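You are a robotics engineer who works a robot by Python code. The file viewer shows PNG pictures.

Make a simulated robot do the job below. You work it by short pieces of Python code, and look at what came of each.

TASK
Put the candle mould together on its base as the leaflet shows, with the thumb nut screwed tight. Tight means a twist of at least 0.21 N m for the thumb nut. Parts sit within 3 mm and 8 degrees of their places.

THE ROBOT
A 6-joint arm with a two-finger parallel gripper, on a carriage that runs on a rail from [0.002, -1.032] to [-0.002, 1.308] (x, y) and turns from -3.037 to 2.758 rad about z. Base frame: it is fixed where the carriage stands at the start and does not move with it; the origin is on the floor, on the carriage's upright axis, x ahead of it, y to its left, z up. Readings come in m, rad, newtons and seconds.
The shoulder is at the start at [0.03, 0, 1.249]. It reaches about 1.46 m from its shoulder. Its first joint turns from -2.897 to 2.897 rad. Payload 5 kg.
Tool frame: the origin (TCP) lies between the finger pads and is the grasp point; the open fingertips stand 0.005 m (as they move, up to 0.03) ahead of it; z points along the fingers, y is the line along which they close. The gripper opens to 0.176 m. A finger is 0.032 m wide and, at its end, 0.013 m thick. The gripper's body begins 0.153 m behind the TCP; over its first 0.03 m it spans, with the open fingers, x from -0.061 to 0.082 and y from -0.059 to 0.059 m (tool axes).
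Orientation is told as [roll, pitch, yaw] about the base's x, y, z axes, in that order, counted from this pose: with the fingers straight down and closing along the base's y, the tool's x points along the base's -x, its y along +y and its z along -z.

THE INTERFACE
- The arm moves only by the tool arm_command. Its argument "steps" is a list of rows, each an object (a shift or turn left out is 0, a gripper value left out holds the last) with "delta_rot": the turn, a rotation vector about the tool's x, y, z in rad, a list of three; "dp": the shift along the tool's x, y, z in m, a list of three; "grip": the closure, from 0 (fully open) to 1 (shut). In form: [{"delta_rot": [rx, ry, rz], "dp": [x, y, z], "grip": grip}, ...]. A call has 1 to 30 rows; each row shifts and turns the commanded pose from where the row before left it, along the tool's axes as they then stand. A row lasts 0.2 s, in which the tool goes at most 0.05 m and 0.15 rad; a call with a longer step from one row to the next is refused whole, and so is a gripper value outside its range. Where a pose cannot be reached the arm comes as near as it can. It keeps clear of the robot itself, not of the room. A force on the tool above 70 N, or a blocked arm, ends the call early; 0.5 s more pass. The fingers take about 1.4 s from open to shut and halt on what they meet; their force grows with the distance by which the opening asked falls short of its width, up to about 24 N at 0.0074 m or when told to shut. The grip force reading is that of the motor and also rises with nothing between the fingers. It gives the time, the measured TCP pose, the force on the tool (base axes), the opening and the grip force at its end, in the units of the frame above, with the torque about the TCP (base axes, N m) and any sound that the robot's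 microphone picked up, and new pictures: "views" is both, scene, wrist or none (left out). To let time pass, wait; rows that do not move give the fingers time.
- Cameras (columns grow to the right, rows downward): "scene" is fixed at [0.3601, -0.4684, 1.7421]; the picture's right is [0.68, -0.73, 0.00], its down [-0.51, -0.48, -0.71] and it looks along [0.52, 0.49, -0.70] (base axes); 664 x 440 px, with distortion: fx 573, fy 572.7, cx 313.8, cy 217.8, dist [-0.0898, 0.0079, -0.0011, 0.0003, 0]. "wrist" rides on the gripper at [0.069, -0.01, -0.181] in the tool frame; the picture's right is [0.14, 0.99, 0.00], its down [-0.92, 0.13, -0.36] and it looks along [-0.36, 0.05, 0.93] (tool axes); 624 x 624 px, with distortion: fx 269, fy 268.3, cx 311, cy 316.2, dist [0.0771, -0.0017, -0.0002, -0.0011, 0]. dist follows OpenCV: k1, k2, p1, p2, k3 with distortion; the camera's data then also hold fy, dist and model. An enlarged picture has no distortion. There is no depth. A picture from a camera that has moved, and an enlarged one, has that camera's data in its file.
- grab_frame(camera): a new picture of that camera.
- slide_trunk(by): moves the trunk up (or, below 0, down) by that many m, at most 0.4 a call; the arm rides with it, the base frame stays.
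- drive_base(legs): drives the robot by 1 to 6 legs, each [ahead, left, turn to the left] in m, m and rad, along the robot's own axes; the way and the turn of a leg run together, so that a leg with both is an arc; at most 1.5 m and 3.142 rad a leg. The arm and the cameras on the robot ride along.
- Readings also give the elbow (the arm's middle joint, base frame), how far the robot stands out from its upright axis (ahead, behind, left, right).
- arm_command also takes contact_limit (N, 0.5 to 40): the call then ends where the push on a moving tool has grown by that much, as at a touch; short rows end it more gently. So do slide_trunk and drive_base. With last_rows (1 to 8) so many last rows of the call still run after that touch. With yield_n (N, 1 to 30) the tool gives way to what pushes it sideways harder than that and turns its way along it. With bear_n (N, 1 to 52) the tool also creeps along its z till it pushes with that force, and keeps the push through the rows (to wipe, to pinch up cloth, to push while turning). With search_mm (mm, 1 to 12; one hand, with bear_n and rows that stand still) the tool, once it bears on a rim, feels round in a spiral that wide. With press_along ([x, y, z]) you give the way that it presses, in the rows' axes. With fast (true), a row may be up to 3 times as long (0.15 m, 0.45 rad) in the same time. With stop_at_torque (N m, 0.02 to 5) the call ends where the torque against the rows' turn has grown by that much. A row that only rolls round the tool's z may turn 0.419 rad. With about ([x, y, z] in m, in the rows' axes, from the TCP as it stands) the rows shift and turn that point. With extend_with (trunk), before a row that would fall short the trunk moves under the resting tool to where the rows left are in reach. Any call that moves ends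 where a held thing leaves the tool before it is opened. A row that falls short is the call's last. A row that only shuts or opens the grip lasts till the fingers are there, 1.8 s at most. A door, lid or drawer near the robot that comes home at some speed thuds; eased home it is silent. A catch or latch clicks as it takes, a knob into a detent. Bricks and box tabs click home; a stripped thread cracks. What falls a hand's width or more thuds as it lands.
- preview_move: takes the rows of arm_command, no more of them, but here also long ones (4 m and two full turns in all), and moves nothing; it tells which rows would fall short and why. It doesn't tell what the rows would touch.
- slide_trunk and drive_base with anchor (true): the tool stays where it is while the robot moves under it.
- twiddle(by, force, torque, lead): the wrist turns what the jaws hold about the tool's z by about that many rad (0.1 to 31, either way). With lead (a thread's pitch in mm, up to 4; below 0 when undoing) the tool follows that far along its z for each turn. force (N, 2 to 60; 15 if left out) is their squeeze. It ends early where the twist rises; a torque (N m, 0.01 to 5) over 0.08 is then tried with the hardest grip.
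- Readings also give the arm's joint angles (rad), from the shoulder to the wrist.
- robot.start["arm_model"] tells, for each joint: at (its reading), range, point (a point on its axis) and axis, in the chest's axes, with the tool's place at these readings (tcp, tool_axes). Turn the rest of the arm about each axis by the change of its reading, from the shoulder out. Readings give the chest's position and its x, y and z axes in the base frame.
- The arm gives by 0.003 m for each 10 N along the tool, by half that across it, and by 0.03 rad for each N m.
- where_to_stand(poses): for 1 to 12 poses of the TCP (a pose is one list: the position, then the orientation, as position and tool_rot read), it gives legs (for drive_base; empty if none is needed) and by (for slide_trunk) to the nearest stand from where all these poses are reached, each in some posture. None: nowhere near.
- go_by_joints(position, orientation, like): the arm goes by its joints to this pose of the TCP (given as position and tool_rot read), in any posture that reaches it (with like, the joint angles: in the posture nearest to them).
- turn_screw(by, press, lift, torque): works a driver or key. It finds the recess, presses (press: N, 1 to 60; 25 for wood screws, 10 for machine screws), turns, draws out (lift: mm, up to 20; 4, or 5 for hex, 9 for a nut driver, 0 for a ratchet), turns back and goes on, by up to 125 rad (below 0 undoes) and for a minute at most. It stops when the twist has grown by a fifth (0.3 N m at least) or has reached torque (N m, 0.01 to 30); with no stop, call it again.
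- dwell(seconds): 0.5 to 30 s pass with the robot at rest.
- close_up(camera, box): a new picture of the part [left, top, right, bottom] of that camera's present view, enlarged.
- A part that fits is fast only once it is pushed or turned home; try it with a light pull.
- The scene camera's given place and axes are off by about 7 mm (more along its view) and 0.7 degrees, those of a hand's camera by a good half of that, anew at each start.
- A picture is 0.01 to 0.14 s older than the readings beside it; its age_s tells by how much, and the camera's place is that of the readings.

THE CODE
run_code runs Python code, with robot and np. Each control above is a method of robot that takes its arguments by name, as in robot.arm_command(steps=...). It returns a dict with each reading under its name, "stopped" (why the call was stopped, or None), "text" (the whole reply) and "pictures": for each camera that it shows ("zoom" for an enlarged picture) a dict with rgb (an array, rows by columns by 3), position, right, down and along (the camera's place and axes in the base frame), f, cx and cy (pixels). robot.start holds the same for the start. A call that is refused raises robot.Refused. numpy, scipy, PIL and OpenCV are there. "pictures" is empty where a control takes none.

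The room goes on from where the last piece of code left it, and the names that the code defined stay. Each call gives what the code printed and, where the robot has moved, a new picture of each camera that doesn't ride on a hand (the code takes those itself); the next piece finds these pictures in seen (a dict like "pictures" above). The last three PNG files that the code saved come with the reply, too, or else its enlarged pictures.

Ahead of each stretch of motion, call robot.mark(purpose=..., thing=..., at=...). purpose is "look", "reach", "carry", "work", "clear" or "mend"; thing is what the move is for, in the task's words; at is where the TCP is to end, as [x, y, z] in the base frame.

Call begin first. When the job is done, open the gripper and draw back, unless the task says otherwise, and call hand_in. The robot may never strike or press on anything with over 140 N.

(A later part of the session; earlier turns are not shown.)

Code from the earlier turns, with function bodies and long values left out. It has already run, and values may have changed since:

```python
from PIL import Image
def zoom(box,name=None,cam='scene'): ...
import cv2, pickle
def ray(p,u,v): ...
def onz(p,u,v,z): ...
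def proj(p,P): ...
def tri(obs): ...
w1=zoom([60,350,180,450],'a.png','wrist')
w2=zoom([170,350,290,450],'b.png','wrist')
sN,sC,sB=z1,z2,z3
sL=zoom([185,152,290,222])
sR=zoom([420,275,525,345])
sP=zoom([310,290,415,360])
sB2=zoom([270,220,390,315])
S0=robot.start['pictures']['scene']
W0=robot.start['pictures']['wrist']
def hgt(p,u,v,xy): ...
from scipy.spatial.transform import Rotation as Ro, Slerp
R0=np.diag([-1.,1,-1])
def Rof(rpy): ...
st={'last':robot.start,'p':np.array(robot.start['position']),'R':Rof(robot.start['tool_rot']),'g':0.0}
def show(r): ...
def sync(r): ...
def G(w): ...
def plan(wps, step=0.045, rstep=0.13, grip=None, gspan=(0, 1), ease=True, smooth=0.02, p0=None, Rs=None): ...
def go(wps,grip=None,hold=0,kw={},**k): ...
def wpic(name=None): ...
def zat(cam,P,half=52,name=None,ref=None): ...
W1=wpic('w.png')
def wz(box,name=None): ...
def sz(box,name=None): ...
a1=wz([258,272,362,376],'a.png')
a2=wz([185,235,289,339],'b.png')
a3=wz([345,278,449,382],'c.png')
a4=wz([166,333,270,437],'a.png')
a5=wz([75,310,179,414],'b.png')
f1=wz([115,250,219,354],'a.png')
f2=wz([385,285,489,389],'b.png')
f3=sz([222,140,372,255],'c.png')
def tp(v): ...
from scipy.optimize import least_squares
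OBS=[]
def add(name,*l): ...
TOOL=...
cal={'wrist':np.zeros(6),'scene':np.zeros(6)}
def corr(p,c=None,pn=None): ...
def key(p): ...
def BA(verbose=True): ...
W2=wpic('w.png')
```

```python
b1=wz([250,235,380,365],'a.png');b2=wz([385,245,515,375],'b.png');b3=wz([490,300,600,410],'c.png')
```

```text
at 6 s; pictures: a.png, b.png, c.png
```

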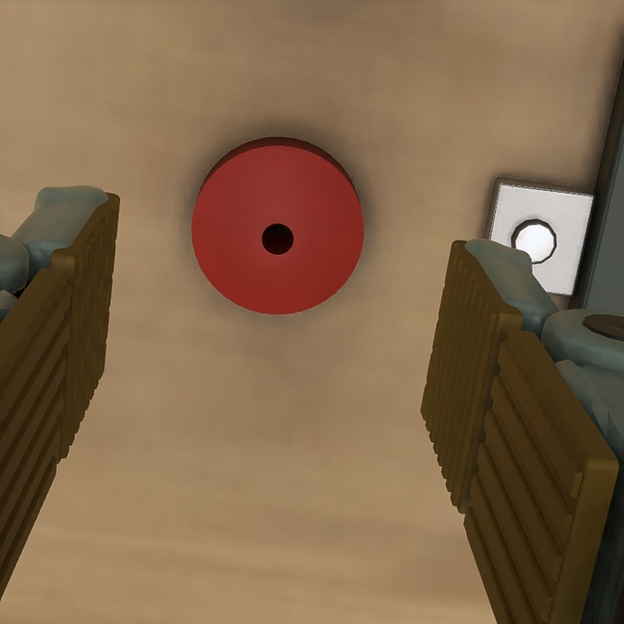

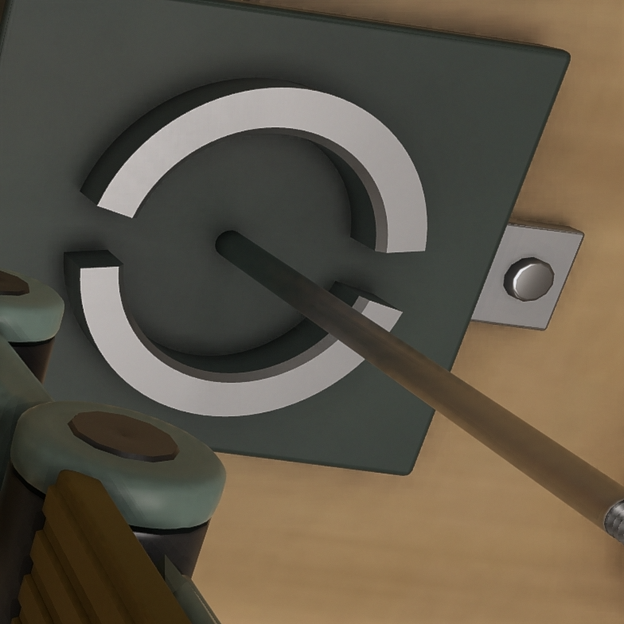

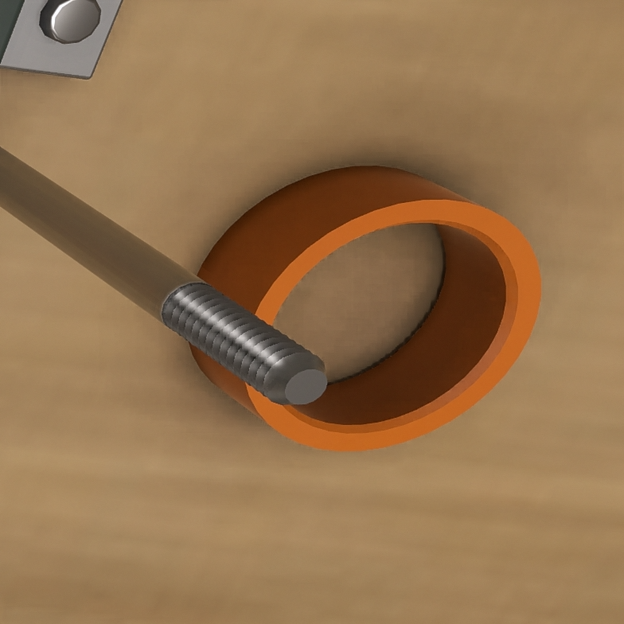

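```python
b4=wz([45,300,190,445],'a.png');b5=wz([215,350,319,454],'b.png');b6=sz([325,255,430,325],'c.png');b7=wz([262,138,366,242])
```

```text
at 6 s; pictures: a.png, b.png, c.png
```

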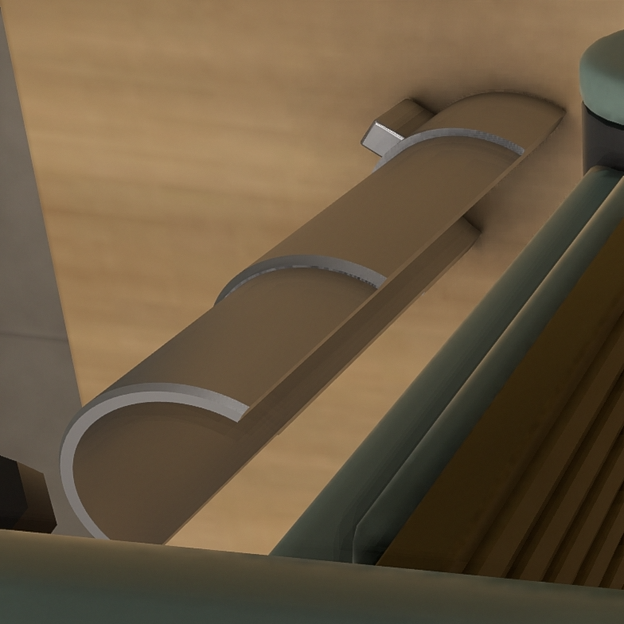

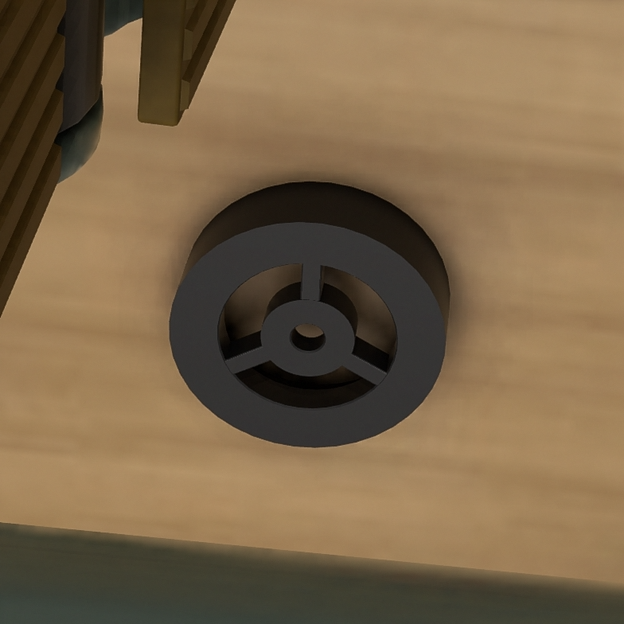

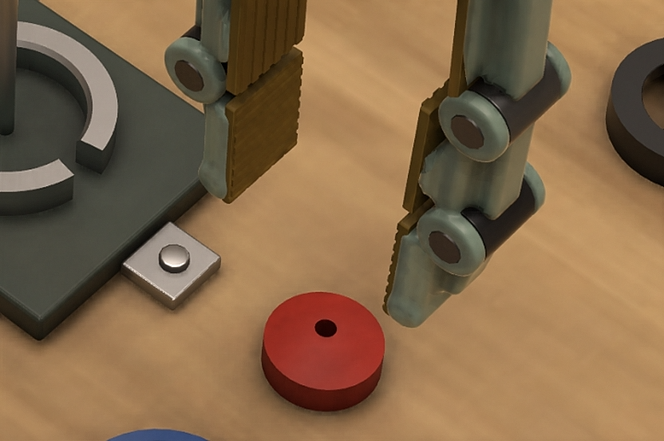

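```python
add('plug',(b1,278,239));add('boltR',(b1,535,242.5));add('boltL',(b2,532,280));add('tip',(b3,306,386.5))
add('c1',(b2,426,250.5));add('c2',(b2,402.5,312));add('c3',(b2,97,206));add('c4',(b2,80,267.5));add('cap',(b5,308,337.5))
add('Rfoot1',(b4,566,109))
OBS[:]=[o for o in OBS if o[0] not in('Rtop1','Rtop2')]
add('Rin1',(sR,304,84),(a5,247,411),(b4,239,421))
TOOL=[t+(0.1761,) for t in TOOL]
TOOL+=[(b1,(1,-1),120,196,.0563),(b1,(-1,-1),104,372,.0563),(b1,(1,1),452,242,.0563),(b1,(-1,1),421,412,.0563),(b6,(1,1),230,202,.0563),(b6,(-1,1),296,146,.0563),(b6,(1,-1),384,310,.0563)]
def BA(verbose=True):
    names=sorted({o[0] for o in OBS});poses=sorted({key(o[1]) for o in OBS if o[1]['cam']=='wrist'}|{key(t[0]) for t in TOOL})
    ws=sorted({t[4] for t in TOOL});nw=len(ws)
    X0=[tri([(corr(p),u,v) for n,p,u,v in OBS if n==nm])[0] for nm in names]
    x0=np.r_[cal['wrist'],cal['scene'],0.0,0.016,[0.005 if w>.17 else .028 for w in ws],np.zeros(6*len(poses)),np.ravel(X0)]
    j0=14+nw;k=j0+6*len(poses)
    def res(x):
        c={'wrist':x[:6],'scene':x[6:12]};r=[]
        for n,p,u,v in OBS:
            pn=x[j0+6*poses.index(key(p)):][:6] if p['cam']=='wrist' else None
            i=names.index(n);r+=list((proj(corr(p,c[p['cam']],pn),x[k+3*i:k+3*i+3])[0]-[u,v])/1.0)
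        for p,(a,b),u,v,w in TOOL:
            P=p['R']@np.array([a*x[13],b*(w/2+x[12]),x[14+ws.index(w)]])
            if p['cam']=='scene':
                pn=x[j0+6*poses.index(key(p)):][:6];P=pn[:3]+Ro.from_rotvec(pn[3:]).apply(P)
            r+=list((proj(corr(p,c[p['cam']]),P+p['tcp'])[0]-[u,v])/2.0)
        r+=list(x[:3]/.003)+list(x[3:6]/.005)+list(x[6:9]/.006)+list(x[9:12]/.009)
        r+=[(x[12])/.0005,(x[13]-.016)/.0005]+[(x[14+i]-.005)/.001 if w>.17 else (x[14+i]-.028)/.003 for i,w in enumerate(ws)]
        r+=list((x[j0:k].reshape(-1,6)/np.array([.0003]*3+[.001]*3)).ravel())
        return np.array(r)
    s=least_squares(res,x0,x_scale=1e-3,loss='soft_l1',f_scale=2)
    x=s.x;cal['wrist']=x[:6];cal['scene']=x[6:12]
    sd=np.sqrt(np.diag(np.linalg.inv(s.jac.T@s.jac)))
    PT={n:x[k+3*i:k+3*i+3] for i,n in enumerate(names)}
    cal['pn']={q:x[j0+6*i:j0+6*i+6] for i,q in enumerate(poses)}
    if verbose:
        print('wrist',x[:6],sd[:6]);print('scene',x[6:12]);print('finger',x[12:14],dict(zip(ws,np.round(x[14:j0],4))));print('poses',x[j0:k].reshape(-1,6))
        r=res(x)
        for i,n in enumerate(names): print(n,PT[n],np.round(sd[k+3*i:k+3*i+3]*1e3,1),[round(float(np.hypot(*r[2*j:2*j+2])),1) for j,o in enumerate(OBS) if o[0]==n])
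        print('tool',np.round(r[2*len(OBS):2*len(OBS)+2*len(TOOL)]*2,1))
    return PT
PT=BA()
```

```text
wrist [ 0.0012  0.003  -0.0021  0.0024  0.0101  0.0044] [0.0005 0.0005 0.0012 0.0019 0.0016 0.0012]
scene [-0.0007 -0.0051 -0.0122  0.0121  0.0018 -0.0034]
finger [0.0003 0.0158] {0.0563: np.float64(0.0266), 0.1761: np.float64(0.0058)}
poses [[-0.     -0.0002  0.     -0.0013  0.0001 -0.0004]
 [-0.0001  0.0004 -0.      0.0034  0.0006 -0.0004]
 [ 0.0001 -0.0002 -0.     -0.0006 -0.0004  0.0003]]
Lf1 [0.9233 0.3023 0.8578] [1.  0.7 1.6] [0.7, 1.0]
Rfoot1 [ 0.9955 -0.2381  0.8591] [0.7 0.6 1.6] [0.2, 1.9, 1.7]
Rin1 [ 1.0014 -0.2415  0.9781] [0.7 0.6 1.4] [0.1, 0.5, 0.3]
blue [ 0.8407 -0.1131  0.8746] [0.5 0.5 1.5] [0.8, 0.7]
boltL [0.9206 0.0927 0.8671] [0.6 0.6 1.4] [0.9, 0.6, 0.4, 0.5, 0.1]
boltR [ 0.9206 -0.0509  0.8674] [0.5 0.5 1.4] [0.5, 0.3, 0.2, 0.7, 0.1]
c1 [0.9138 0.0564 0.8826] [0.5 0.5 1.3] [0.6, 1.4, 0.4, 0.5]
c2 [0.9277 0.0564 0.8825] [0.6 0.5 1.4] [0.6, 0.1, 0.9, 0.2]
c3 [ 0.9139 -0.0144  0.8825] [0.5 0.5 1.4] [1.2, 0.4, 0.3, 0.6]
c4 [ 0.9275 -0.0145  0.8828] [0.5 0.5 1.4] [2.3, 0.5, 0.5, 0.7]
cap [ 1.0826 -0.1361  0.873 ] [1.  0.5 1.7] [0.2, 0.4, 0.1]
nut [0.8557 0.1915 0.8759] [0.7 0.6 1.4] [0.5, 0.1, 0.3, 0.1]
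orange [0.9715 0.1728 0.8734] [0.8 0.7 1.5] [0.1, 0.7, 0.4]
plug [ 0.9251 -0.107   0.8771] [0.5 0.4 1.5] [0.2, 0.3, 0.4]
tip [0.9202 0.0205 1.011 ] [0.4 0.5 1.3] [0.6, 0.8, 0.3]
tool [  5.    1.6   5.   -0.4   8.8   0.4   8.4   0.4  -0.7   0.6  -0.    0.8
 -15.5  -1.9 -14.9  -0.5  -8.6  -3.1  -9.4  -0.5   3.8   1.6   4.7  -2.5
   3.1  -1.4]
at 6 s; pictures: none, as the robot has not moved
```

```python
def ext(p):
    Rc=np.array([p['right'],p['down'],p['along']]).T
    return p['R'].T@(p['position']-p['tcp']),Ro.from_matrix(p['R'].T@Rc).as_rotvec()
for p in (W0,w1,W1,a1,f1,W2,b1,b5,b7): print(ext(p),p['position'])
r=robot.grab_frame(camera='wrist');print(r.keys());print(r['text'])
```

```text
(array([ 0.069 , -0.0088, -0.1815]), array([-0.3045, -0.2651,  1.4137])) [0.4126 0.4021 1.4491]
(array([ 0.069 , -0.0088, -0.1815]), array([-0.3045, -0.2651,  1.4137])) [0.4126 0.4021 1.4491]
(array([ 0.0684, -0.0112, -0.1802]), array([-0.3043, -0.2635,  1.4131])) [ 0.7432 -0.0118  1.3121]
(array([ 0.0684, -0.0112, -0.1802]), array([-0.3043, -0.2635,  1.4131])) [ 0.7432 -0.0118  1.3121]
(array([ 0.0684, -0.0112, -0.1802]), array([-0.3043, -0.2635,  1.4131])) [ 0.7432 -0.0118  1.3121]
(array([ 0.068 , -0.0081, -0.1823]), array([-0.3048, -0.264 ,  1.4161])) [ 0.8554 -0.1165  1.1393]
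(array([ 0.068 , -0.0081, -0.1823]), array([-0.3048, -0.264 ,  1.4161])) [ 0.8554 -0.1165  1.1393]
(array([ 0.068 , -0.0081, -0.1823]), array([-0.3048, -0.264 ,  1.4161])) [ 0.8554 -0.1165  1.1393]
(array([ 0.068 , -0.0081, -0.1823]), array([-0.3048, -0.264 ,  1.4161])) [ 0.8554 -0.1165  1.1393]
dict_keys(['stopped', 'text', 'taken', 'pictures'])
taken
at 6 s; pictures: none, as the robot has not moved
```

```python
EP=np.array([0.069,-0.01,-0.181]);ER=Ro.from_rotvec([-0.3045,-0.2642,1.4143]).as_matrix()
def camR(p):
    U,_,Vt=np.linalg.svd(np.array([p['right'],p['down'],p['along']]).T);return U@Vt
def tcp_from_cam(p):
    R=camR(p)@ER.T;return np.array(p['position'])-R@EP,R
POSE={}
def pose_of(p):
    if key(p) in POSE: return POSE[key(p)]
    if p['cam']=='wrist':
        t,R=tcp_from_cam(p);return (t+p['tcp'])/2,Ro.from_matrix(np.array([R,p['R']])).mean().as_matrix()
    return p['tcp'],p['R']
def corr(p,c=None,pose=None):
    c=cal[p['cam']] if c is None else c
    if p['cam']=='wrist':
        t,R=pose or pose_of(p);Rc=R@ER;o=t+R@EP
    else: Rc=camR(p);o=np.array(p['position'])
    o=o+Rc@c[:3];Rc=Rc@Ro.from_rotvec(c[3:]).as_matrix()
    q=dict(p);q.update(position=o,right=Rc[:,0],down=Rc[:,1],along=Rc[:,2]);return q
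def intool(p): return corr(p,pose=(np.zeros(3),np.eye(3)))
def BA(verbose=True,sp=.001,sr=.002):
    names=sorted({o[0] for o in OBS});rep={key(o[1]):o[1] for o in OBS if o[1]['cam']=='wrist'};poses=list(rep)
    ws=sorted({t[4] for t in TOOL});nw=len(ws)
    X0=[tri([(corr(p),u,v) for n,p,u,v in OBS if n==nm])[0] for nm in names]
    x0=np.r_[cal['wrist'],cal['scene'],0.0,0.016,[0.005 if w>.17 else .028 for w in ws],np.zeros(6*len(poses)),np.ravel(X0)]
    j0=14+nw;k=j0+6*len(poses);cp=[tcp_from_cam(rep[q]) for q in poses]
    def PO(x): return {q:(rep[q]['tcp']+x[j0+6*i:j0+6*i+3],Ro.from_rotvec(x[j0+6*i+3:j0+6*i+6]).as_matrix()@rep[q]['R']) for i,q in enumerate(poses)}
    def res(x):
        c={'wrist':x[:6],'scene':x[6:12]};r=[];po=PO(x);cc={}
        for n,p,u,v in OBS:
            if id(p) not in cc: cc[id(p)]=corr(p,c[p['cam']],po[key(p)] if p['cam']=='wrist' else None)
            i=names.index(n);r+=list((proj(cc[id(p)],x[k+3*i:k+3*i+3])[0]-[u,v])/1.0)
        for p,(a,b),u,v,w in TOOL:
            t,R=po[key(p)];P=t+R@np.array([a*x[13],b*(w/2+x[12]),x[14+ws.index(w)]])
            r+=list((proj(corr(p,c[p['cam']],(t,R)),P)[0]-[u,v])/2.0)
        r+=list(x[:3]/.003)+list(x[3:6]/.005)+list(x[6:9]/.006)+list(x[9:12]/.009)
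        r+=[(x[12])/.0005,(x[13]-.016)/.0005]+[(x[14+i]-.005)/.001 if w>.17 else (x[14+i]-.028)/.003 for i,w in enumerate(ws)]
        r+=list((x[j0:k].reshape(-1,6)/np.array([sp]*3+[sr]*3)).ravel())
        for q,(t,R) in zip(poses,cp):
            r+=list((po[q][0]-t)/sp)+list(Ro.from_matrix(po[q][1]@R.T).as_rotvec()/sr)
        return np.array(r)
    s=least_squares(res,x0,x_scale=1e-3,loss='soft_l1',f_scale=2)
    x=s.x;cal['wrist']=x[:6];cal['scene']=x[6:12]
    sd=np.sqrt(np.diag(np.linalg.inv(s.jac.T@s.jac)))
    PT={n:x[k+3*i:k+3*i+3] for i,n in enumerate(names)};POSE.update(PO(x))
    if verbose:
        print('wrist',x[:6],sd[:6]);print('scene',x[6:12]);print('finger',x[12:14],dict(zip(ws,np.round(x[14:j0],4))))
        for i,q in enumerate(poses):
            print('pose',POSE[q][0],Ro.from_matrix(POSE[q][1]@R0).as_euler('xyz'),'-read',x[j0+6*i:j0+6*i+6]*1e3,'-cam',(POSE[q][0]-cp[i][0])*1e3,Ro.from_matrix(POSE[q][1]@cp[i][1].T).as_rotvec()*1e3)
        r=res(x)
        for i,n in enumerate(names): print(n,PT[n],np.round(sd[k+3*i:k+3*i+3]*1e3,1),[round(float(np.hypot(*r[2*j:2*j+2])),1) for j,o in enumerate(OBS) if o[0]==n])
        print('tool',np.round(r[2*len(OBS):2*len(OBS)+2*len(TOOL)]*2,1))
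    return PT
PT=BA()
```

```text
wrist [ 0.0013  0.0037 -0.0018  0.0049  0.0083  0.0031] [0.0005 0.0006 0.001  0.0026 0.0022 0.0012]
scene [-0.0015 -0.0077 -0.0122  0.0087  0.0028 -0.0046]
finger [0.0002 0.0158] {0.0563: np.float64(0.0306), 0.1761: np.float64(0.0053)}
pose [0.4818 0.4114 1.2679] [-0.0001 -0.001   0.0006] -read [ 0.0427  0.3463  0.1681 -1.1334  0.0051  0.6035] -cam [-0.0552 -0.7581 -0.3515] [-0.544   0.6755  0.1696]
pose [ 0.8115 -0.0004  1.1309] [ 0.0033  0.0019 -0.0001] -read [ 0.0736 -0.2408 -0.9686  1.2965  0.8694 -0.1322] -cam [-0.4333  0.8972 -0.0833] [ 1.2437  0.3272 -1.4495]
pose [ 0.9241 -0.1083  0.9581] [-0.0046 -0.0004  0.0023] -read [ 0.7198  0.8031  1.117   0.4502 -0.402  -0.7388] -cam [-0.2567 -1.0925 -0.1366] [-0.1578 -0.4658  0.9474]
Lf1 [0.9229 0.3013 0.856 ] [1.2 1.  1.8] [0.7, 1.0]
Rfoot1 [ 0.9952 -0.2393  0.8591] [1.  1.  1.8] [0.1, 1.7, 1.2]
Rin1 [ 1.0013 -0.2422  0.9783] [0.9 0.9 1.5] [0.6, 0.6, 0.4]
blue [ 0.8404 -0.1142  0.8743] [0.8 0.7 1.6] [0.9, 0.8]
boltL [0.9202 0.0918 0.8659] [0.8 0.8 1.5] [0.8, 0.5, 0.3, 0.4, 0.2]
boltR [ 0.9204 -0.052   0.8664] [0.8 0.7 1.6] [0.7, 0.2, 0.1, 0.9, 0.5]
c1 [0.9136 0.0555 0.8815] [0.8 0.8 1.5] [0.6, 1.4, 0.3, 0.4]
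c2 [0.9274 0.0555 0.8813] [0.8 0.8 1.5] [0.6, 0.1, 0.9, 0.3]
c3 [ 0.9138 -0.0153  0.8815] [0.8 0.7 1.5] [1.2, 0.5, 0.2, 0.5]
c4 [ 0.9274 -0.0155  0.8817] [0.8 0.7 1.6] [2.1, 0.5, 0.7, 0.6]
cap [ 1.0823 -0.1372  0.8726] [1.3 0.9 1.9] [0.4, 0.4, 0.0]
nut [0.8552 0.1905 0.8747] [0.9 0.9 1.4] [0.3, 0.2, 0.2, 0.1]
orange [0.9711 0.1719 0.8719] [1.  0.9 1.6] [0.0, 0.6, 0.3]
plug [ 0.9249 -0.1081  0.8766] [0.8 0.7 1.7] [0.4, 0.2, 0.3]
tip [0.9205 0.0203 1.0097] [0.7 0.6 1.3] [0.7, 0.6, 0.2]
tool [-0.3  1.4 -0.  -0.5  0.2 -0.3  0.4  0.3  0.6  0.7  1.3  0.8  0.1 -0.1
 -0.4 -0.5  1.  -1.1 -0.3 -0.2  0.6  1.7  1.6 -2.3 -1.5 -1.3]
at 6 s; pictures: none, as the robot has not moved
```

```python
from scipy.ndimage import map_coordinates, gaussian_filter
def circ(c,r,a): return np.stack([c[0]+r*np.cos(a),c[1]+r*np.sin(a),np.full(len(a),c[2])],1)
def edges(q,P,Pn,rng=5,thr=4):
    uv=proj(q,P);t=proj(q,Pn)-uv;t/=np.linalg.norm(t,axis=1)[:,None];n=np.stack([t[:,1],-t[:,0]],1)
    if 'sm' not in q: q['sm']=gaussian_filter(q['rgb'].astype(float),(0.7,0.7,0))
    s=np.arange(-rng-1,rng+1.01,.25);out=[];H,W=q['rgb'].shape[:2]
    for i in range(len(uv)):
        if not(rng+3<uv[i,0]<W-rng-3 and rng+3<uv[i,1]<H-rng-3): continue
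        pr=0
        for o in(-1.5,0,1.5):
            pts=uv[i]+o*t[i]+s[:,None]*n[i]
            pr=pr+np.stack([map_coordinates(q['sm'][...,k],[pts[:,1],pts[:,0]],order=1) for k in range(3)],1)/3
        g=np.linalg.norm(pr[4:]-pr[:-4],axis=1);ss=s[2:-2];j=np.argmax(g)
        if g[j]<thr or j<2 or j>len(g)-3: continue
        w=g[j-2:j+3]-g[j-2:j+3].min();d=(w*ss[j-2:j+3]).sum()/max(w.sum(),1e-9)
        out.append((i,uv[i]+d*n[i],n[i]))
    return out
def fitc(views,c,r,fix=(),rngs=(8,4,2.5),name='',n=60):
    # views: (corrected pic, deg0, deg1)
    x=np.r_[c,r].astype(float);free=[i for i in range(4) if i not in fix]
    for rng in rngs:
        E=[]
        for q,d0,d1 in views:
            a=np.radians(np.linspace(d0,d1,n));e=edges(q,circ(x,x[3],a),circ(x,x[3],a+.01),rng)
            if e: E.append((q,a[[k[0] for k in e]],np.array([k[1] for k in e]),np.array([k[2] for k in e])))
        def res(y):
            z=x.copy();z[free]=y
            return np.concatenate([((proj(q,circ(z,z[3],a))-uv)*nn).sum(1) for q,a,uv,nn in E])
        s=least_squares(res,x[free],x_scale=1e-3,loss='cauchy',f_scale=.7);x[free]=s.x
    rr=res(s.x);print(name,'c',x[:3],'D %.4f'%(2*x[3]),'n',len(rr),'med %.2f'%np.median(abs(rr)),'inl %.2f'%np.mean(abs(rr)<1))
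    return x
def over(q,curves,name,sc=1.5):
    im=cv2.resize(np.ascontiguousarray(q['rgb']),None,fx=sc,fy=sc,interpolation=cv2.INTER_CUBIC)
    for P in curves:
        for u,v in proj(q,P): 
            if abs(u)<5000 and abs(v)<5000: cv2.circle(im,(int(round((u+.5)*sc-.5)),int(round((v+.5)*sc-.5))),1,(0,255,255),-1)
    Image.fromarray(im).save(name)
AA=np.radians(np.arange(0,360,6))
def C(x): return circ(x,x[3],AA)
al=lambda *ps:[(corr(p),0,354) for p in ps]
plug=fitc(al(sP,a2,b1,b6),[.9249,-.1081,.871],.0185,name='plug rim')
plugb=fitc([(corr(sP),150,300),(corr(b1),140,220),(corr(a2),100,200)],[plug[0],plug[1],.8575],plug[3],fix=(0,1,3),name='plug bottom')
ph=fitc(al(sP,a2,b1,b6),PT['plug'],.0034,name='plug hole')
col=fitc(al(sB,a1,b2,w1),[.9205,.02,.8815],.036,name='collar out')
coli=fitc([(corr(a1),100,260),(corr(b2),110,280),(corr(sB),100,260)],[.9205,.02,.8815],.0275,name='collar in top')
blue=fitc(al(sP,a2,b7),PT['blue'],.03,name='blue out')
blueb=fitc([(corr(sP),150,300)],[blue[0],blue[1],.8575],blue[3],fix=(0,1,3),name='blue bottom')
org=fitc(al(sN,a3,b3,w2),PT['orange'],.0275,name='orange out')
orgb=fitc([(corr(sN),150,300),(corr(b3),190,300)],[org[0],org[1],.8565],org[3],fix=(0,1,3),name='orange bottom')
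cap=fitc(al(sC,a4,b5),PT['cap'],.028,name='cap out')
capb=fitc([(corr(sC),150,270),(corr(b5),120,240)],[cap[0],cap[1],.8575],cap[3],fix=(0,1,3),name='cap bottom')
caph=fitc(al(sC,a4,b5),PT['cap'],.0037,name='cap hole')
nut=fitc(al(sN,a3,w2),PT['nut'],.015,name='nut out')
nuth=fitc(al(sN,a3,w2),PT['nut'],.0033,name='nut hole')
tipc=fitc(al(a1,b3),PT['tip'],.0018,name='tip flat',rngs=(4,2.5))
over(corr(sP),[C(x) for x in(plug,plugb,ph,blue,blueb)],'a.png');over(corr(b2),[C(col),C(coli)],'b.png')
```

```text
plug rim c [ 0.9248 -0.1082  0.8705] D 0.0371 n 237 med 0.21 inl 0.95
plug bottom c [ 0.9248 -0.1082  0.8596] D 0.0371 n 176 med 0.34 inl 0.89
plug hole c [ 0.9248 -0.1082  0.8766] D 0.0066 n 240 med 0.20 inl 0.99
collar out c [0.9205 0.0199 0.8816] D 0.0720 n 212 med 0.15 inl 0.97
collar in top c [0.9204 0.0199 0.8818] D 0.0559 n 173 med 0.15 inl 1.00
blue out c [ 0.841  -0.1143  0.8742] D 0.0594 n 180 med 0.39 inl 0.93
blue bottom c [ 0.841  -0.1143  0.8585] D 0.0594 n 60 med 0.47 inl 1.00
orange out c [0.9708 0.1715 0.8731] D 0.0555 n 239 med 0.24 inl 0.99
orange bottom c [0.9708 0.1715 0.8571] D 0.0555 n 115 med 0.19 inl 0.97
cap out c [ 1.082  -0.1373  0.873 ] D 0.0557 n 175 med 0.19 inl 0.97
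cap bottom c [ 1.082  -0.1373  0.8591] D 0.0557 n 120 med 0.32 inl 1.00
cap hole c [ 1.082  -0.1373  0.8728] D 0.0068 n 176 med 0.28 inl 0.96
nut out c [0.8551 0.1904 0.8749] D 0.0300 n 171 med 0.26 inl 0.92
nut hole c [0.8551 0.1904 0.8748] D 0.0070 n 180 med 0.25 inl 1.00
tip flat c [0.9205 0.0203 1.0097] D 0.0039 n 117 med 0.11 inl 1.00
at 6 s; pictures: a.png, b.png
```

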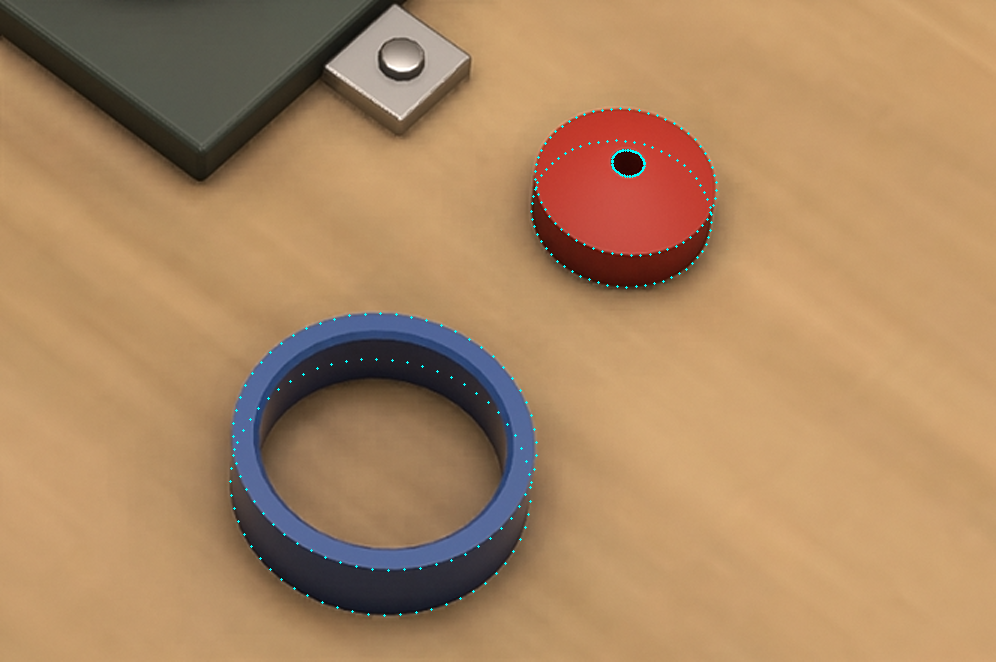

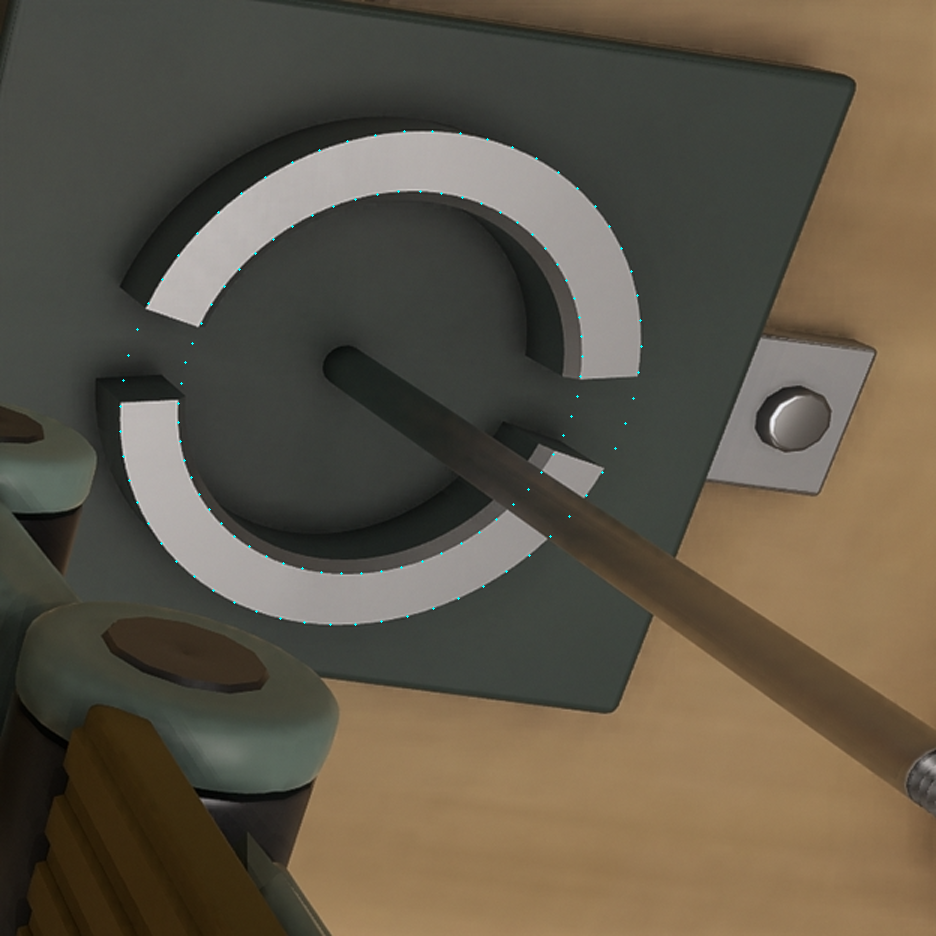

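```python
import inspect
EXTRA=lambda P:[(P['Lf1'][2]-P['Rfoot1'][2])/.0004,(P['boltL'][2]-P['boltR'][2])/.0002]+list((P['tip'][:2]-(P['c1']+P['c2']+P['c3']+P['c4'])[:2]/4)/.00015)
def BA(verbose=True,sp=.001,sr=.002):
    names=sorted({o[0] for o in OBS});rep={key(o[1]):o[1] for o in OBS if o[1]['cam']=='wrist'};poses=list(rep)
    ws=sorted({t[4] for t in TOOL});nw=len(ws)
    X0=[tri([(corr(p),u,v) for n,p,u,v in OBS if n==nm])[0] for nm in names]
    x0=np.r_[cal['wrist'],cal['scene'],0.0,0.016,[0.005 if w>.17 else .03 for w in ws],np.zeros(6*len(poses)),np.ravel(X0)]
    j0=14+nw;k=j0+6*len(poses);cp=[tcp_from_cam(rep[q]) for q in poses]
    def PO(x): return {q:(rep[q]['tcp']+x[j0+6*i:j0+6*i+3],Ro.from_rotvec(x[j0+6*i+3:j0+6*i+6]).as_matrix()@rep[q]['R']) for i,q in enumerate(poses)}
    def res(x):
        c={'wrist':x[:6],'scene':x[6:12]};r=[];po=PO(x);cc={}
        for n,p,u,v in OBS:
            if id(p) not in cc: cc[id(p)]=corr(p,c[p['cam']],po[key(p)] if p['cam']=='wrist' else None)
            i=names.index(n);r+=list((proj(cc[id(p)],x[k+3*i:k+3*i+3])[0]-[u,v])/1.0)
        for p,(a,b),u,v,w in TOOL:
            t,R=po[key(p)];P=t+R@np.array([a*x[13],b*(w/2+x[12]),x[14+ws.index(w)]])
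            r+=list((proj(corr(p,c[p['cam']],(t,R)),P)[0]-[u,v])/2.0)
        r+=list(x[:3]/.003)+list(x[3:6]/.005)+list(x[6:9]/.006)+list(x[9:12]/.009)
        r+=[(x[12])/.0005,(x[13]-.016)/.0005]+[(x[14+i]-.005)/.0005 if w>.17 else (x[14+i]-.0295)/.001 for i,w in enumerate(ws)]
        r+=list((x[j0:k].reshape(-1,6)/np.array([sp]*3+[sr]*3)).ravel())
        for q,(t,R) in zip(poses,cp):
            r+=list((po[q][0]-t)/sp)+list(Ro.from_matrix(po[q][1]@R.T).as_rotvec()/sr)
        r+=EXTRA({n:x[k+3*i:k+3*i+3] for i,n in enumerate(names)})
        return np.array(r)
    s=least_squares(res,x0,x_scale=1e-3,loss='soft_l1',f_scale=2)
    x=s.x;cal['wrist']=x[:6];cal['scene']=x[6:12]
    sd=np.sqrt(np.diag(np.linalg.inv(s.jac.T@s.jac)))
    PT={n:x[k+3*i:k+3*i+3] for i,n in enumerate(names)};POSE.update(PO(x))
    if verbose:
        print('wrist',x[:6],sd[:6]);print('scene',x[6:12]);print('finger',x[12:14],dict(zip(ws,np.round(x[14:j0],4))))
        for i,q in enumerate(poses):
            print('pose',POSE[q][0],Ro.from_matrix(POSE[q][1]@R0).as_euler('xyz'),'-read',np.round(x[j0+6*i:j0+6*i+6]*1e3,1),'-cam',np.round((POSE[q][0]-cp[i][0])*1e3,1),np.round(Ro.from_matrix(POSE[q][1]@cp[i][1].T).as_rotvec()*1e3,1))
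        r=res(x)
        for i,n in enumerate(names): print(n,PT[n],np.round(sd[k+3*i:k+3*i+3]*1e3,1),[round(float(np.hypot(*r[2*j:2*j+2])),1) for j,o in enumerate(OBS) if o[0]==n])
        print('tool',np.round(r[2*len(OBS):2*len(OBS)+2*len(TOOL)]*2,1))
    return PT
PT=BA()
plug=fitc(al(sP,a2,b1,b6),plug[:3],.0185,name='plug rim')
st['cp'],st['cR']=POSE[key(b1)]
def go(wps,grip=None,hold=0,kw={},tail=[],**k):
    rows,p,R=plan(wps,grip=grip,p0=st['cp'],Rs=st['cR'],**k) if wps else ([],st['cp'],st['cR'])
    rows+=[{'dp':[0,0,0]} for _ in range(hold)]+list(tail)
    assert len(rows)<=30,len(rows)
    r=robot.arm_command(steps=rows,**kw)
    gs=[x['grip'] for x in rows if 'grip' in x]
    if gs: st['g']=gs[-1]
    sync(r);show(r);print('  read-cmd mm',np.round((st['p']-p)*1e3,1),'mrad',np.round(Ro.from_matrix(st['R']@R.T).as_rotvec()*1e3,1),'rows',len(rows))
    if r['stopped'] or 'bear_n' in kw or 'yield_n' in kw: st['cp'],st['cR']=st['p'].copy(),st['R'].copy();print(r['text'][:600])
    else: st['cp'],st['cR']=p,R
    return r
robot.mark(purpose='reach',thing='red plug',at=[plug[0],plug[1],0.894])
r=go([([plug[0],plug[1],0.894],0)],grip=G(0.05),step=0.025)
c1=wz([250,250,380,380],'a.png');c2=sz([325,255,430,325],'b.png')
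```

```text
wrist [ 0.0008  0.0038 -0.0023  0.0043  0.0105  0.0035] [0.0004 0.0004 0.0007 0.0017 0.0014 0.0011]
scene [-0.0002 -0.0061 -0.0149  0.0106  0.0014 -0.0035]
finger [0.0003 0.0158] {0.0563: np.float64(0.0303), 0.1761: np.float64(0.005)}
pose [0.4819 0.4113 1.2679] [-0.0002 -0.0013  0.0001] -read [ 0.1  0.2  0.2 -1.2 -0.3  0.1] -cam [ 0.  -1.  -0.3] [-0.7  0.4 -0.3]
pose [ 0.8113 -0.0004  1.1311] [ 0.0033  0.002  -0.0001] -read [-0.1 -0.2 -0.8  1.3  1.  -0.1] -cam [-0.6  0.9  0.1] [ 1.3  0.5 -1.4]
pose [ 0.9242 -0.1081  0.9578] [-0.0042 -0.0003  0.0024] -read [ 0.8  1.   0.8  0.8 -0.3 -0.6] -cam [-0.2 -0.9 -0.4] [ 0.2 -0.4  1.1]
Lf1 [0.9222 0.3018 0.8578] [1.  0.8 1.2] [0.9, 0.9]
Rfoot1 [ 0.9958 -0.2392  0.858 ] [0.9 0.9 1.2] [0.3, 1.7, 1.2]
Rin1 [ 1.0018 -0.2424  0.9776] [0.9 0.9 1. ] [0.6, 0.4, 0.4]
blue [ 0.8404 -0.1139  0.8738] [0.7 0.7 1.2] [0.8, 0.7]
boltL [0.9203 0.0925 0.8662] [0.7 0.7 1.2] [0.8, 0.4, 0.3, 0.4, 0.2]
boltR [ 0.9206 -0.0515  0.8662] [0.7 0.6 1.2] [0.6, 0.1, 0.1, 0.9, 0.5]
c1 [0.9136 0.0561 0.8817] [0.7 0.6 1.2] [0.5, 1.4, 0.3, 0.3]
c2 [0.9275 0.0561 0.8815] [0.7 0.6 1.2] [0.6, 0.1, 1.0, 0.3]
c3 [ 0.9139 -0.0148  0.8814] [0.7 0.6 1.2] [1.2, 0.5, 0.3, 0.5]
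c4 [ 0.9276 -0.0149  0.8816] [0.7 0.6 1.2] [2.1, 0.5, 0.7, 0.7]
cap [ 1.083  -0.1368  0.872 ] [1.2 0.8 1.5] [0.3, 0.3, 0.0]
nut [0.8551 0.1912 0.8754] [0.8 0.7 1.1] [0.6, 0.2, 0.3, 0.2]
orange [0.971  0.1726 0.8726] [0.9 0.7 1.3] [0.1, 0.4, 0.3]
plug [ 0.9251 -0.1077  0.8761] [0.7 0.7 1.3] [0.3, 0.1, 0.3]
tip [0.9206 0.0206 1.0099] [0.7 0.6 0.9] [0.5, 0.6, 0.2]
tool [-0.3  1.5 -0.1 -0.1  0.1 -0.4  0.2 -0.   0.8  1.   1.4  1.2  0.  -0.2
 -0.5 -0.6  1.2 -1.2 -0.1 -0.4  0.4  1.3  1.3 -2.6 -1.8 -2. ]
plug rim c [ 0.925  -0.1078  0.87  ] D 0.0372 n 237 med 0.19 inl 0.96
{'t': 7.4, 'stopped': None, 'position': [0.9237, -0.1092, 0.8936], 'tool_rot': [0.002, 0.0, -0.003], 'contact_force': [1.4, 0.9, -0.4], 'wrist_torque': [0.02, 0.03, -0.03], 'width': 0.0498, 'grip_force': 0.0}
  read-cmd mm [-1.3 -1.4 -0.4] mrad [ 2. -0. -3.] rows 4
at 7 s; pictures: scene, a.png, b.png
```

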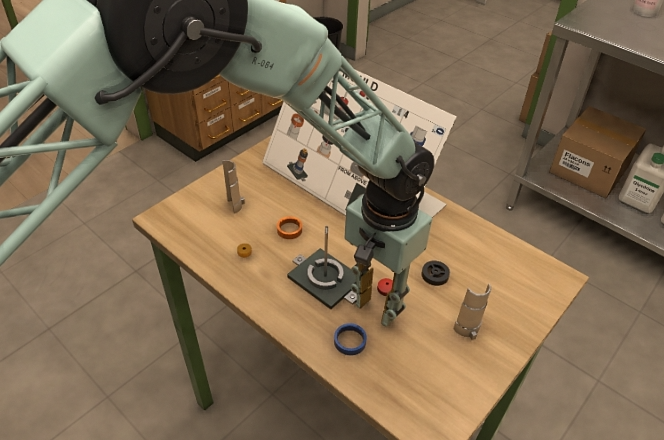

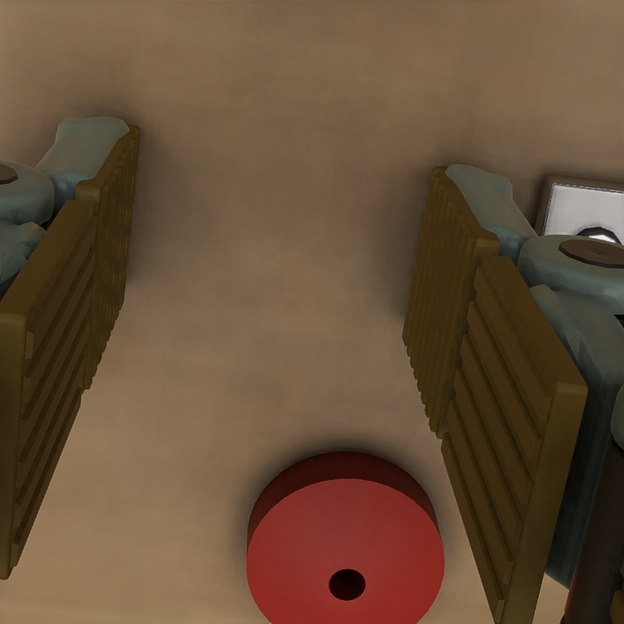

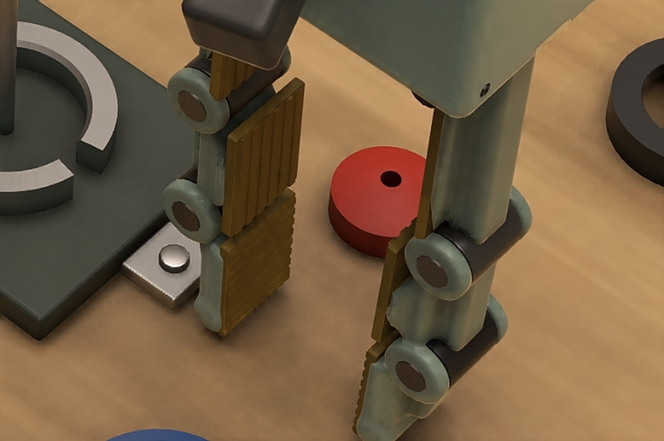

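```python
print(st['last']['text'])
c3=wz([270,315,374,419],'a.png');c4=sz([335,255,440,325]);Wn=wpic('w.png')
Sn=robot.grab_frame(camera='scene')['pictures']['scene']
d=np.abs(Sn['rgb'].astype(int)-S0['rgb'].astype(int)).max(2)
Image.fromarray(np.clip(d*3,0,255).astype(np.uint8)).resize((1328,880)).save('b.png')
print(tri([(corr(c1),347,584),(corr(c2),391,179)]))
print(np.abs(c4['rgb'].astype(int)-sz([335,255,440,325])['rgb']).mean())
```

```text
t: 7.4
position: [0.9237, -0.1092, 0.8936]
tool_rot: [0.002, 0.0, -0.003]
contact_force: [1.4, 0.9, -0.4]
wrist_torque: [0.02, 0.03, -0.03]
width: 0.0498
grip_force: 0.0
joint angles: [0.12, 0.995, 0.0, 1.464, 0.002, 0.682, -0.119]
elbow: [0.5933, -0.0707, 1.5633]
joints allow a turn about the tool's z of: [3.142, -2.793]
trunk travel left (down, up): [-0.216, 0.134]
robot x, y, heading: [0.0035, 0.0011, 0.001]
stands out: [0.986, 0.247, 1.538, 1.262]
chest position: [0.0004, -0.0009, 1.2487]
chest axes: [[1.0, 0.0, 0.0], [0.0, 1.0, 0.0], [0.0, 0.0, 1.0]]
(array([ 0.9835, -0.0872,  0.8781]), [0.0001, 0.0001])
0.8400438488648472
at 7 s; pictures: a.png, w.png, b.png
```

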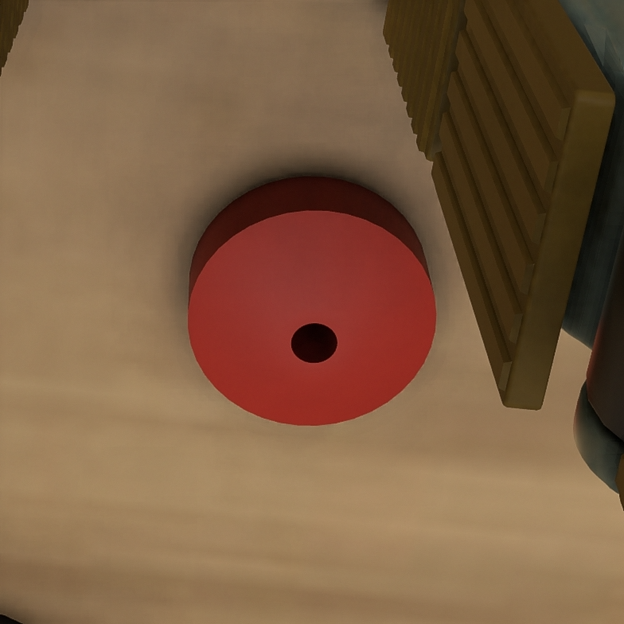

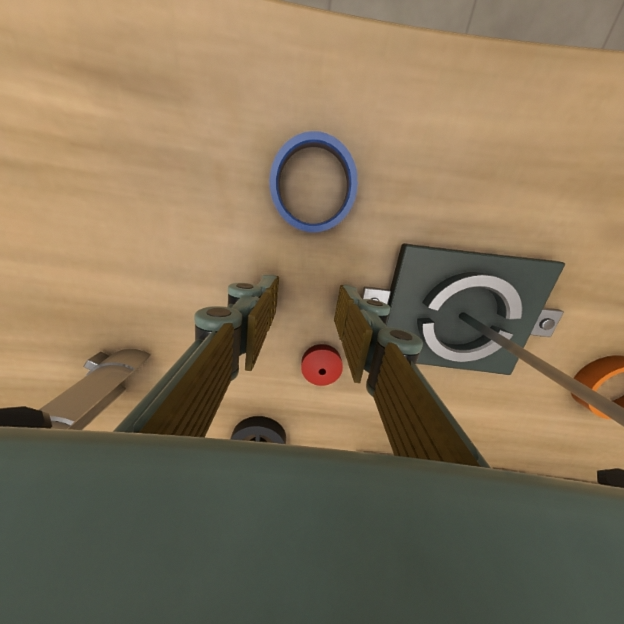

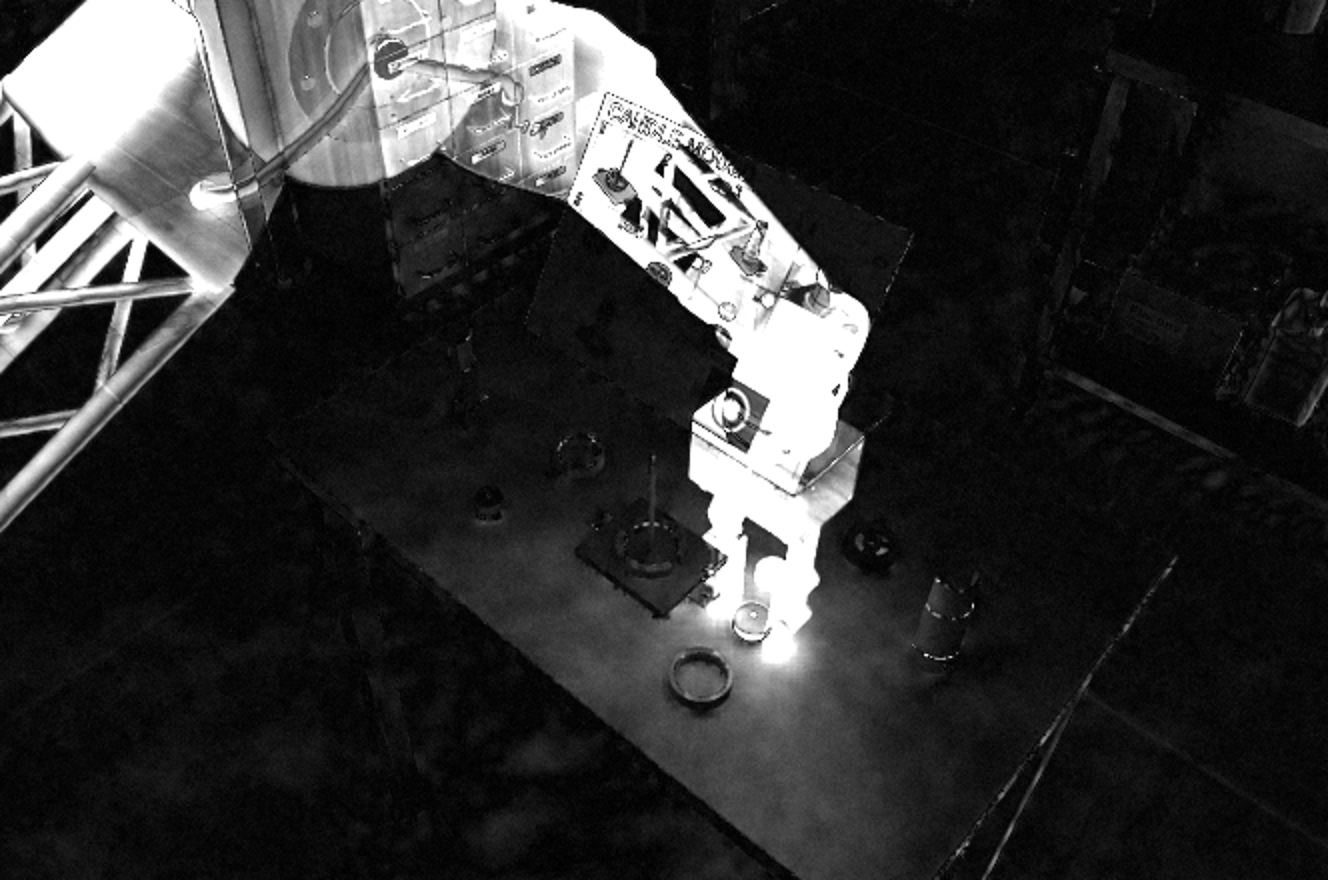

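```python
col=fitc(al(sB,a1,b2,w1),col[:3],col[3],name='collar out')
coli=fitc([(corr(a1),100,260),(corr(b2),110,280),(corr(sB),100,260)],coli[:3],coli[3],name='collar in top')
blue=fitc(al(sP,a2,b7),blue[:3],blue[3],name='blue out')
org=fitc(al(sN,a3,b3,w2),org[:3],org[3],name='orange out')
cap=fitc(al(sC,a4,b5),cap[:3],cap[3],name='cap out')
nut=fitc(al(sN,a3,w2),nut[:3],nut[3],name='nut out')
def locate(items,pts=[],rngs=(14,6,3,2.5),sp=.0007,sr=.0015,n=72):
    # items: (wrist pic, circle, deg0, deg1); pts: (pic,P,u,v). Finds the hand's true pose
    p0=(items[0][0] if items else pts[0][0]);POSE.pop(key(p0),None);t0,Rp=pose_of(p0);x=np.zeros(6)
    P=lambda x:(t0+x[:3],Ro.from_rotvec(x[3:]).as_matrix()@Rp)
    for rng in rngs:
        E=[]
        for p,c,d0,d1 in items:
            if 'sm' not in p: p['sm']=gaussian_filter(p['rgb'].astype(float),(0.7,0.7,0))
            q=corr(p,pose=P(x));a=np.radians(np.linspace(d0,d1,n));X=circ(c,c[3],a);e=edges(q,X,circ(c,c[3],a+.01),rng,thr=6)
            if e: E.append((p,X[[k[0] for k in e]],np.array([k[1] for k in e]),np.array([k[2] for k in e])))
        def res(x):
            r=[((proj(corr(p,pose=P(x)),X)-uv)*nn).sum(1) for p,X,uv,nn in E]+[2*(proj(corr(p,pose=P(x)),X)[0]-[u,v]) for p,X,u,v in pts]
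            r=np.concatenate(r);s=max(1.,rng/4);r=np.sign(r)*s*np.sqrt(np.log1p((r/s)**2))*.5
            return np.r_[r,x[:3]/sp,x[3:]/sr]
        s=least_squares(res,x,x_scale=1e-3);x=s.x
    t,R=P(x);POSE[key(p0)]=(t,R)
    print('true',t,Ro.from_matrix(R@R0).as_euler('xyz'),'-prior',np.round(x*1e3,1),'-cmd',np.round((t-st['cp'])*1e3,1),np.round(Ro.from_matrix(R@st['cR'].T).as_rotvec()*1e3,1),'n',len(s.fun)-6,'med %.2f'%(2*np.median(abs(s.fun[:-6]))))
    return t,R
c5=wz([410,262,534,386]);c6=wz([255,122,375,242])
t,R=locate([(c5,col,0,355),(c5,coli,0,355),(c6,blue,0,355)])
plug=fitc(al(c3,c4),[.9835,-.0872,.871],.0186,name='plug rim')
ph=fitc(al(c3,c4),[plug[0],plug[1],plug[2]+.006],.0033,name='plug hole')
```

```text
collar out c [0.9206 0.0205 0.8817] D 0.0722 n 212 med 0.14 inl 0.99
collar in top c [0.9206 0.0205 0.8818] D 0.0560 n 173 med 0.16 inl 1.00
blue out c [ 0.841  -0.114   0.8737] D 0.0596 n 180 med 0.36 inl 0.94
orange out c [0.9708 0.1723 0.8737] D 0.0556 n 238 med 0.24 inl 0.96
cap out c [ 1.0828 -0.1369  0.8723] D 0.0559 n 175 med 0.14 inl 0.97
nut out c [0.855  0.1911 0.8756] D 0.0300 n 168 med 0.31 inl 0.91
true [ 0.9246 -0.1074  0.8945] [ 0.0021 -0.0002 -0.0047] -prior [ 0.1  0.6  0.6 -0.   0.2 -0.6] -cmd [-0.4  0.4  0.5] [ 2.1 -0.2 -4.7] n 192 med 0.13
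plug rim c [ 0.9847 -0.0864  0.8708] D 0.0370 n 109 med 0.13 inl 0.92
plug hole c [ 0.9848 -0.0864  0.8768] D 0.0067 n 120 med 0.09 inl 1.00
at 7 s; pictures: 055_zoom.png, 056_zoom.png
```

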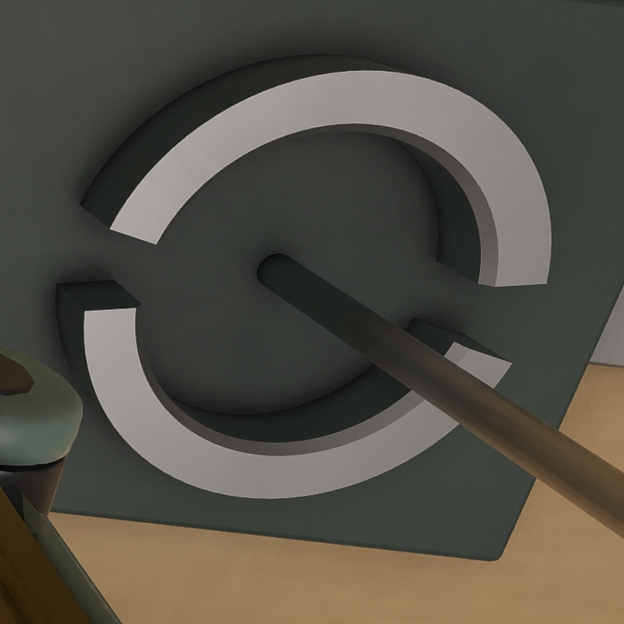

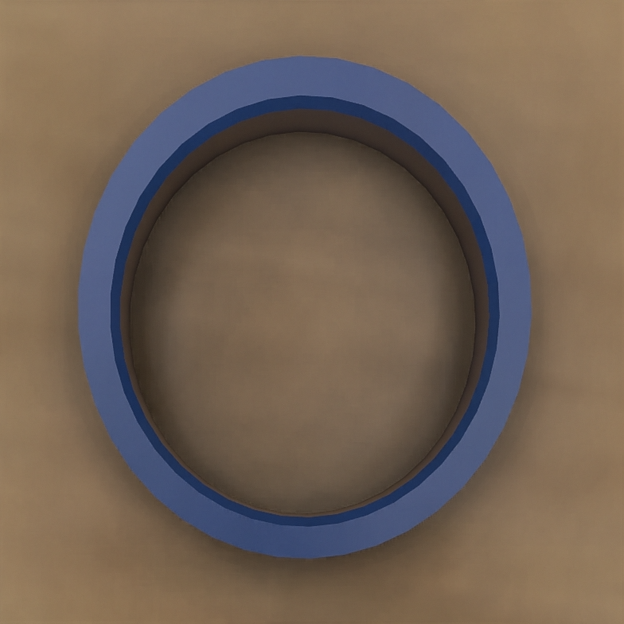

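```python
robot.mark(purpose='mend',thing='red plug',at=[plug[0],plug[1],0.894])
r=go([([0.935,-0.104,0.917],0),([plug[0]-.003,plug[1]-.001,0.917],0),([plug[0],plug[1],0.894],0)],grip=G(0.054),gspan=(0,.4),step=0.018)
d1=wz([250,250,380,380],'a.png');d2=sz([335,255,440,325],'b.png')
```

```text
{'t': 9.2, 'stopped': None, 'position': [0.9855, -0.0875, 0.8951], 'tool_rot': [-0.001, 0.003, -0.004], 'contact_force': [0.5, -0.1, -0.1], 'wrist_torque': [-0.03, -0.02, -0.01], 'width': 0.0537, 'grip_force': 0.1}
  read-cmd mm [ 0.8 -1.1  1.1] mrad [-1.  3. -4.] rows 7
at 9 s; pictures: scene, a.png, b.png
```

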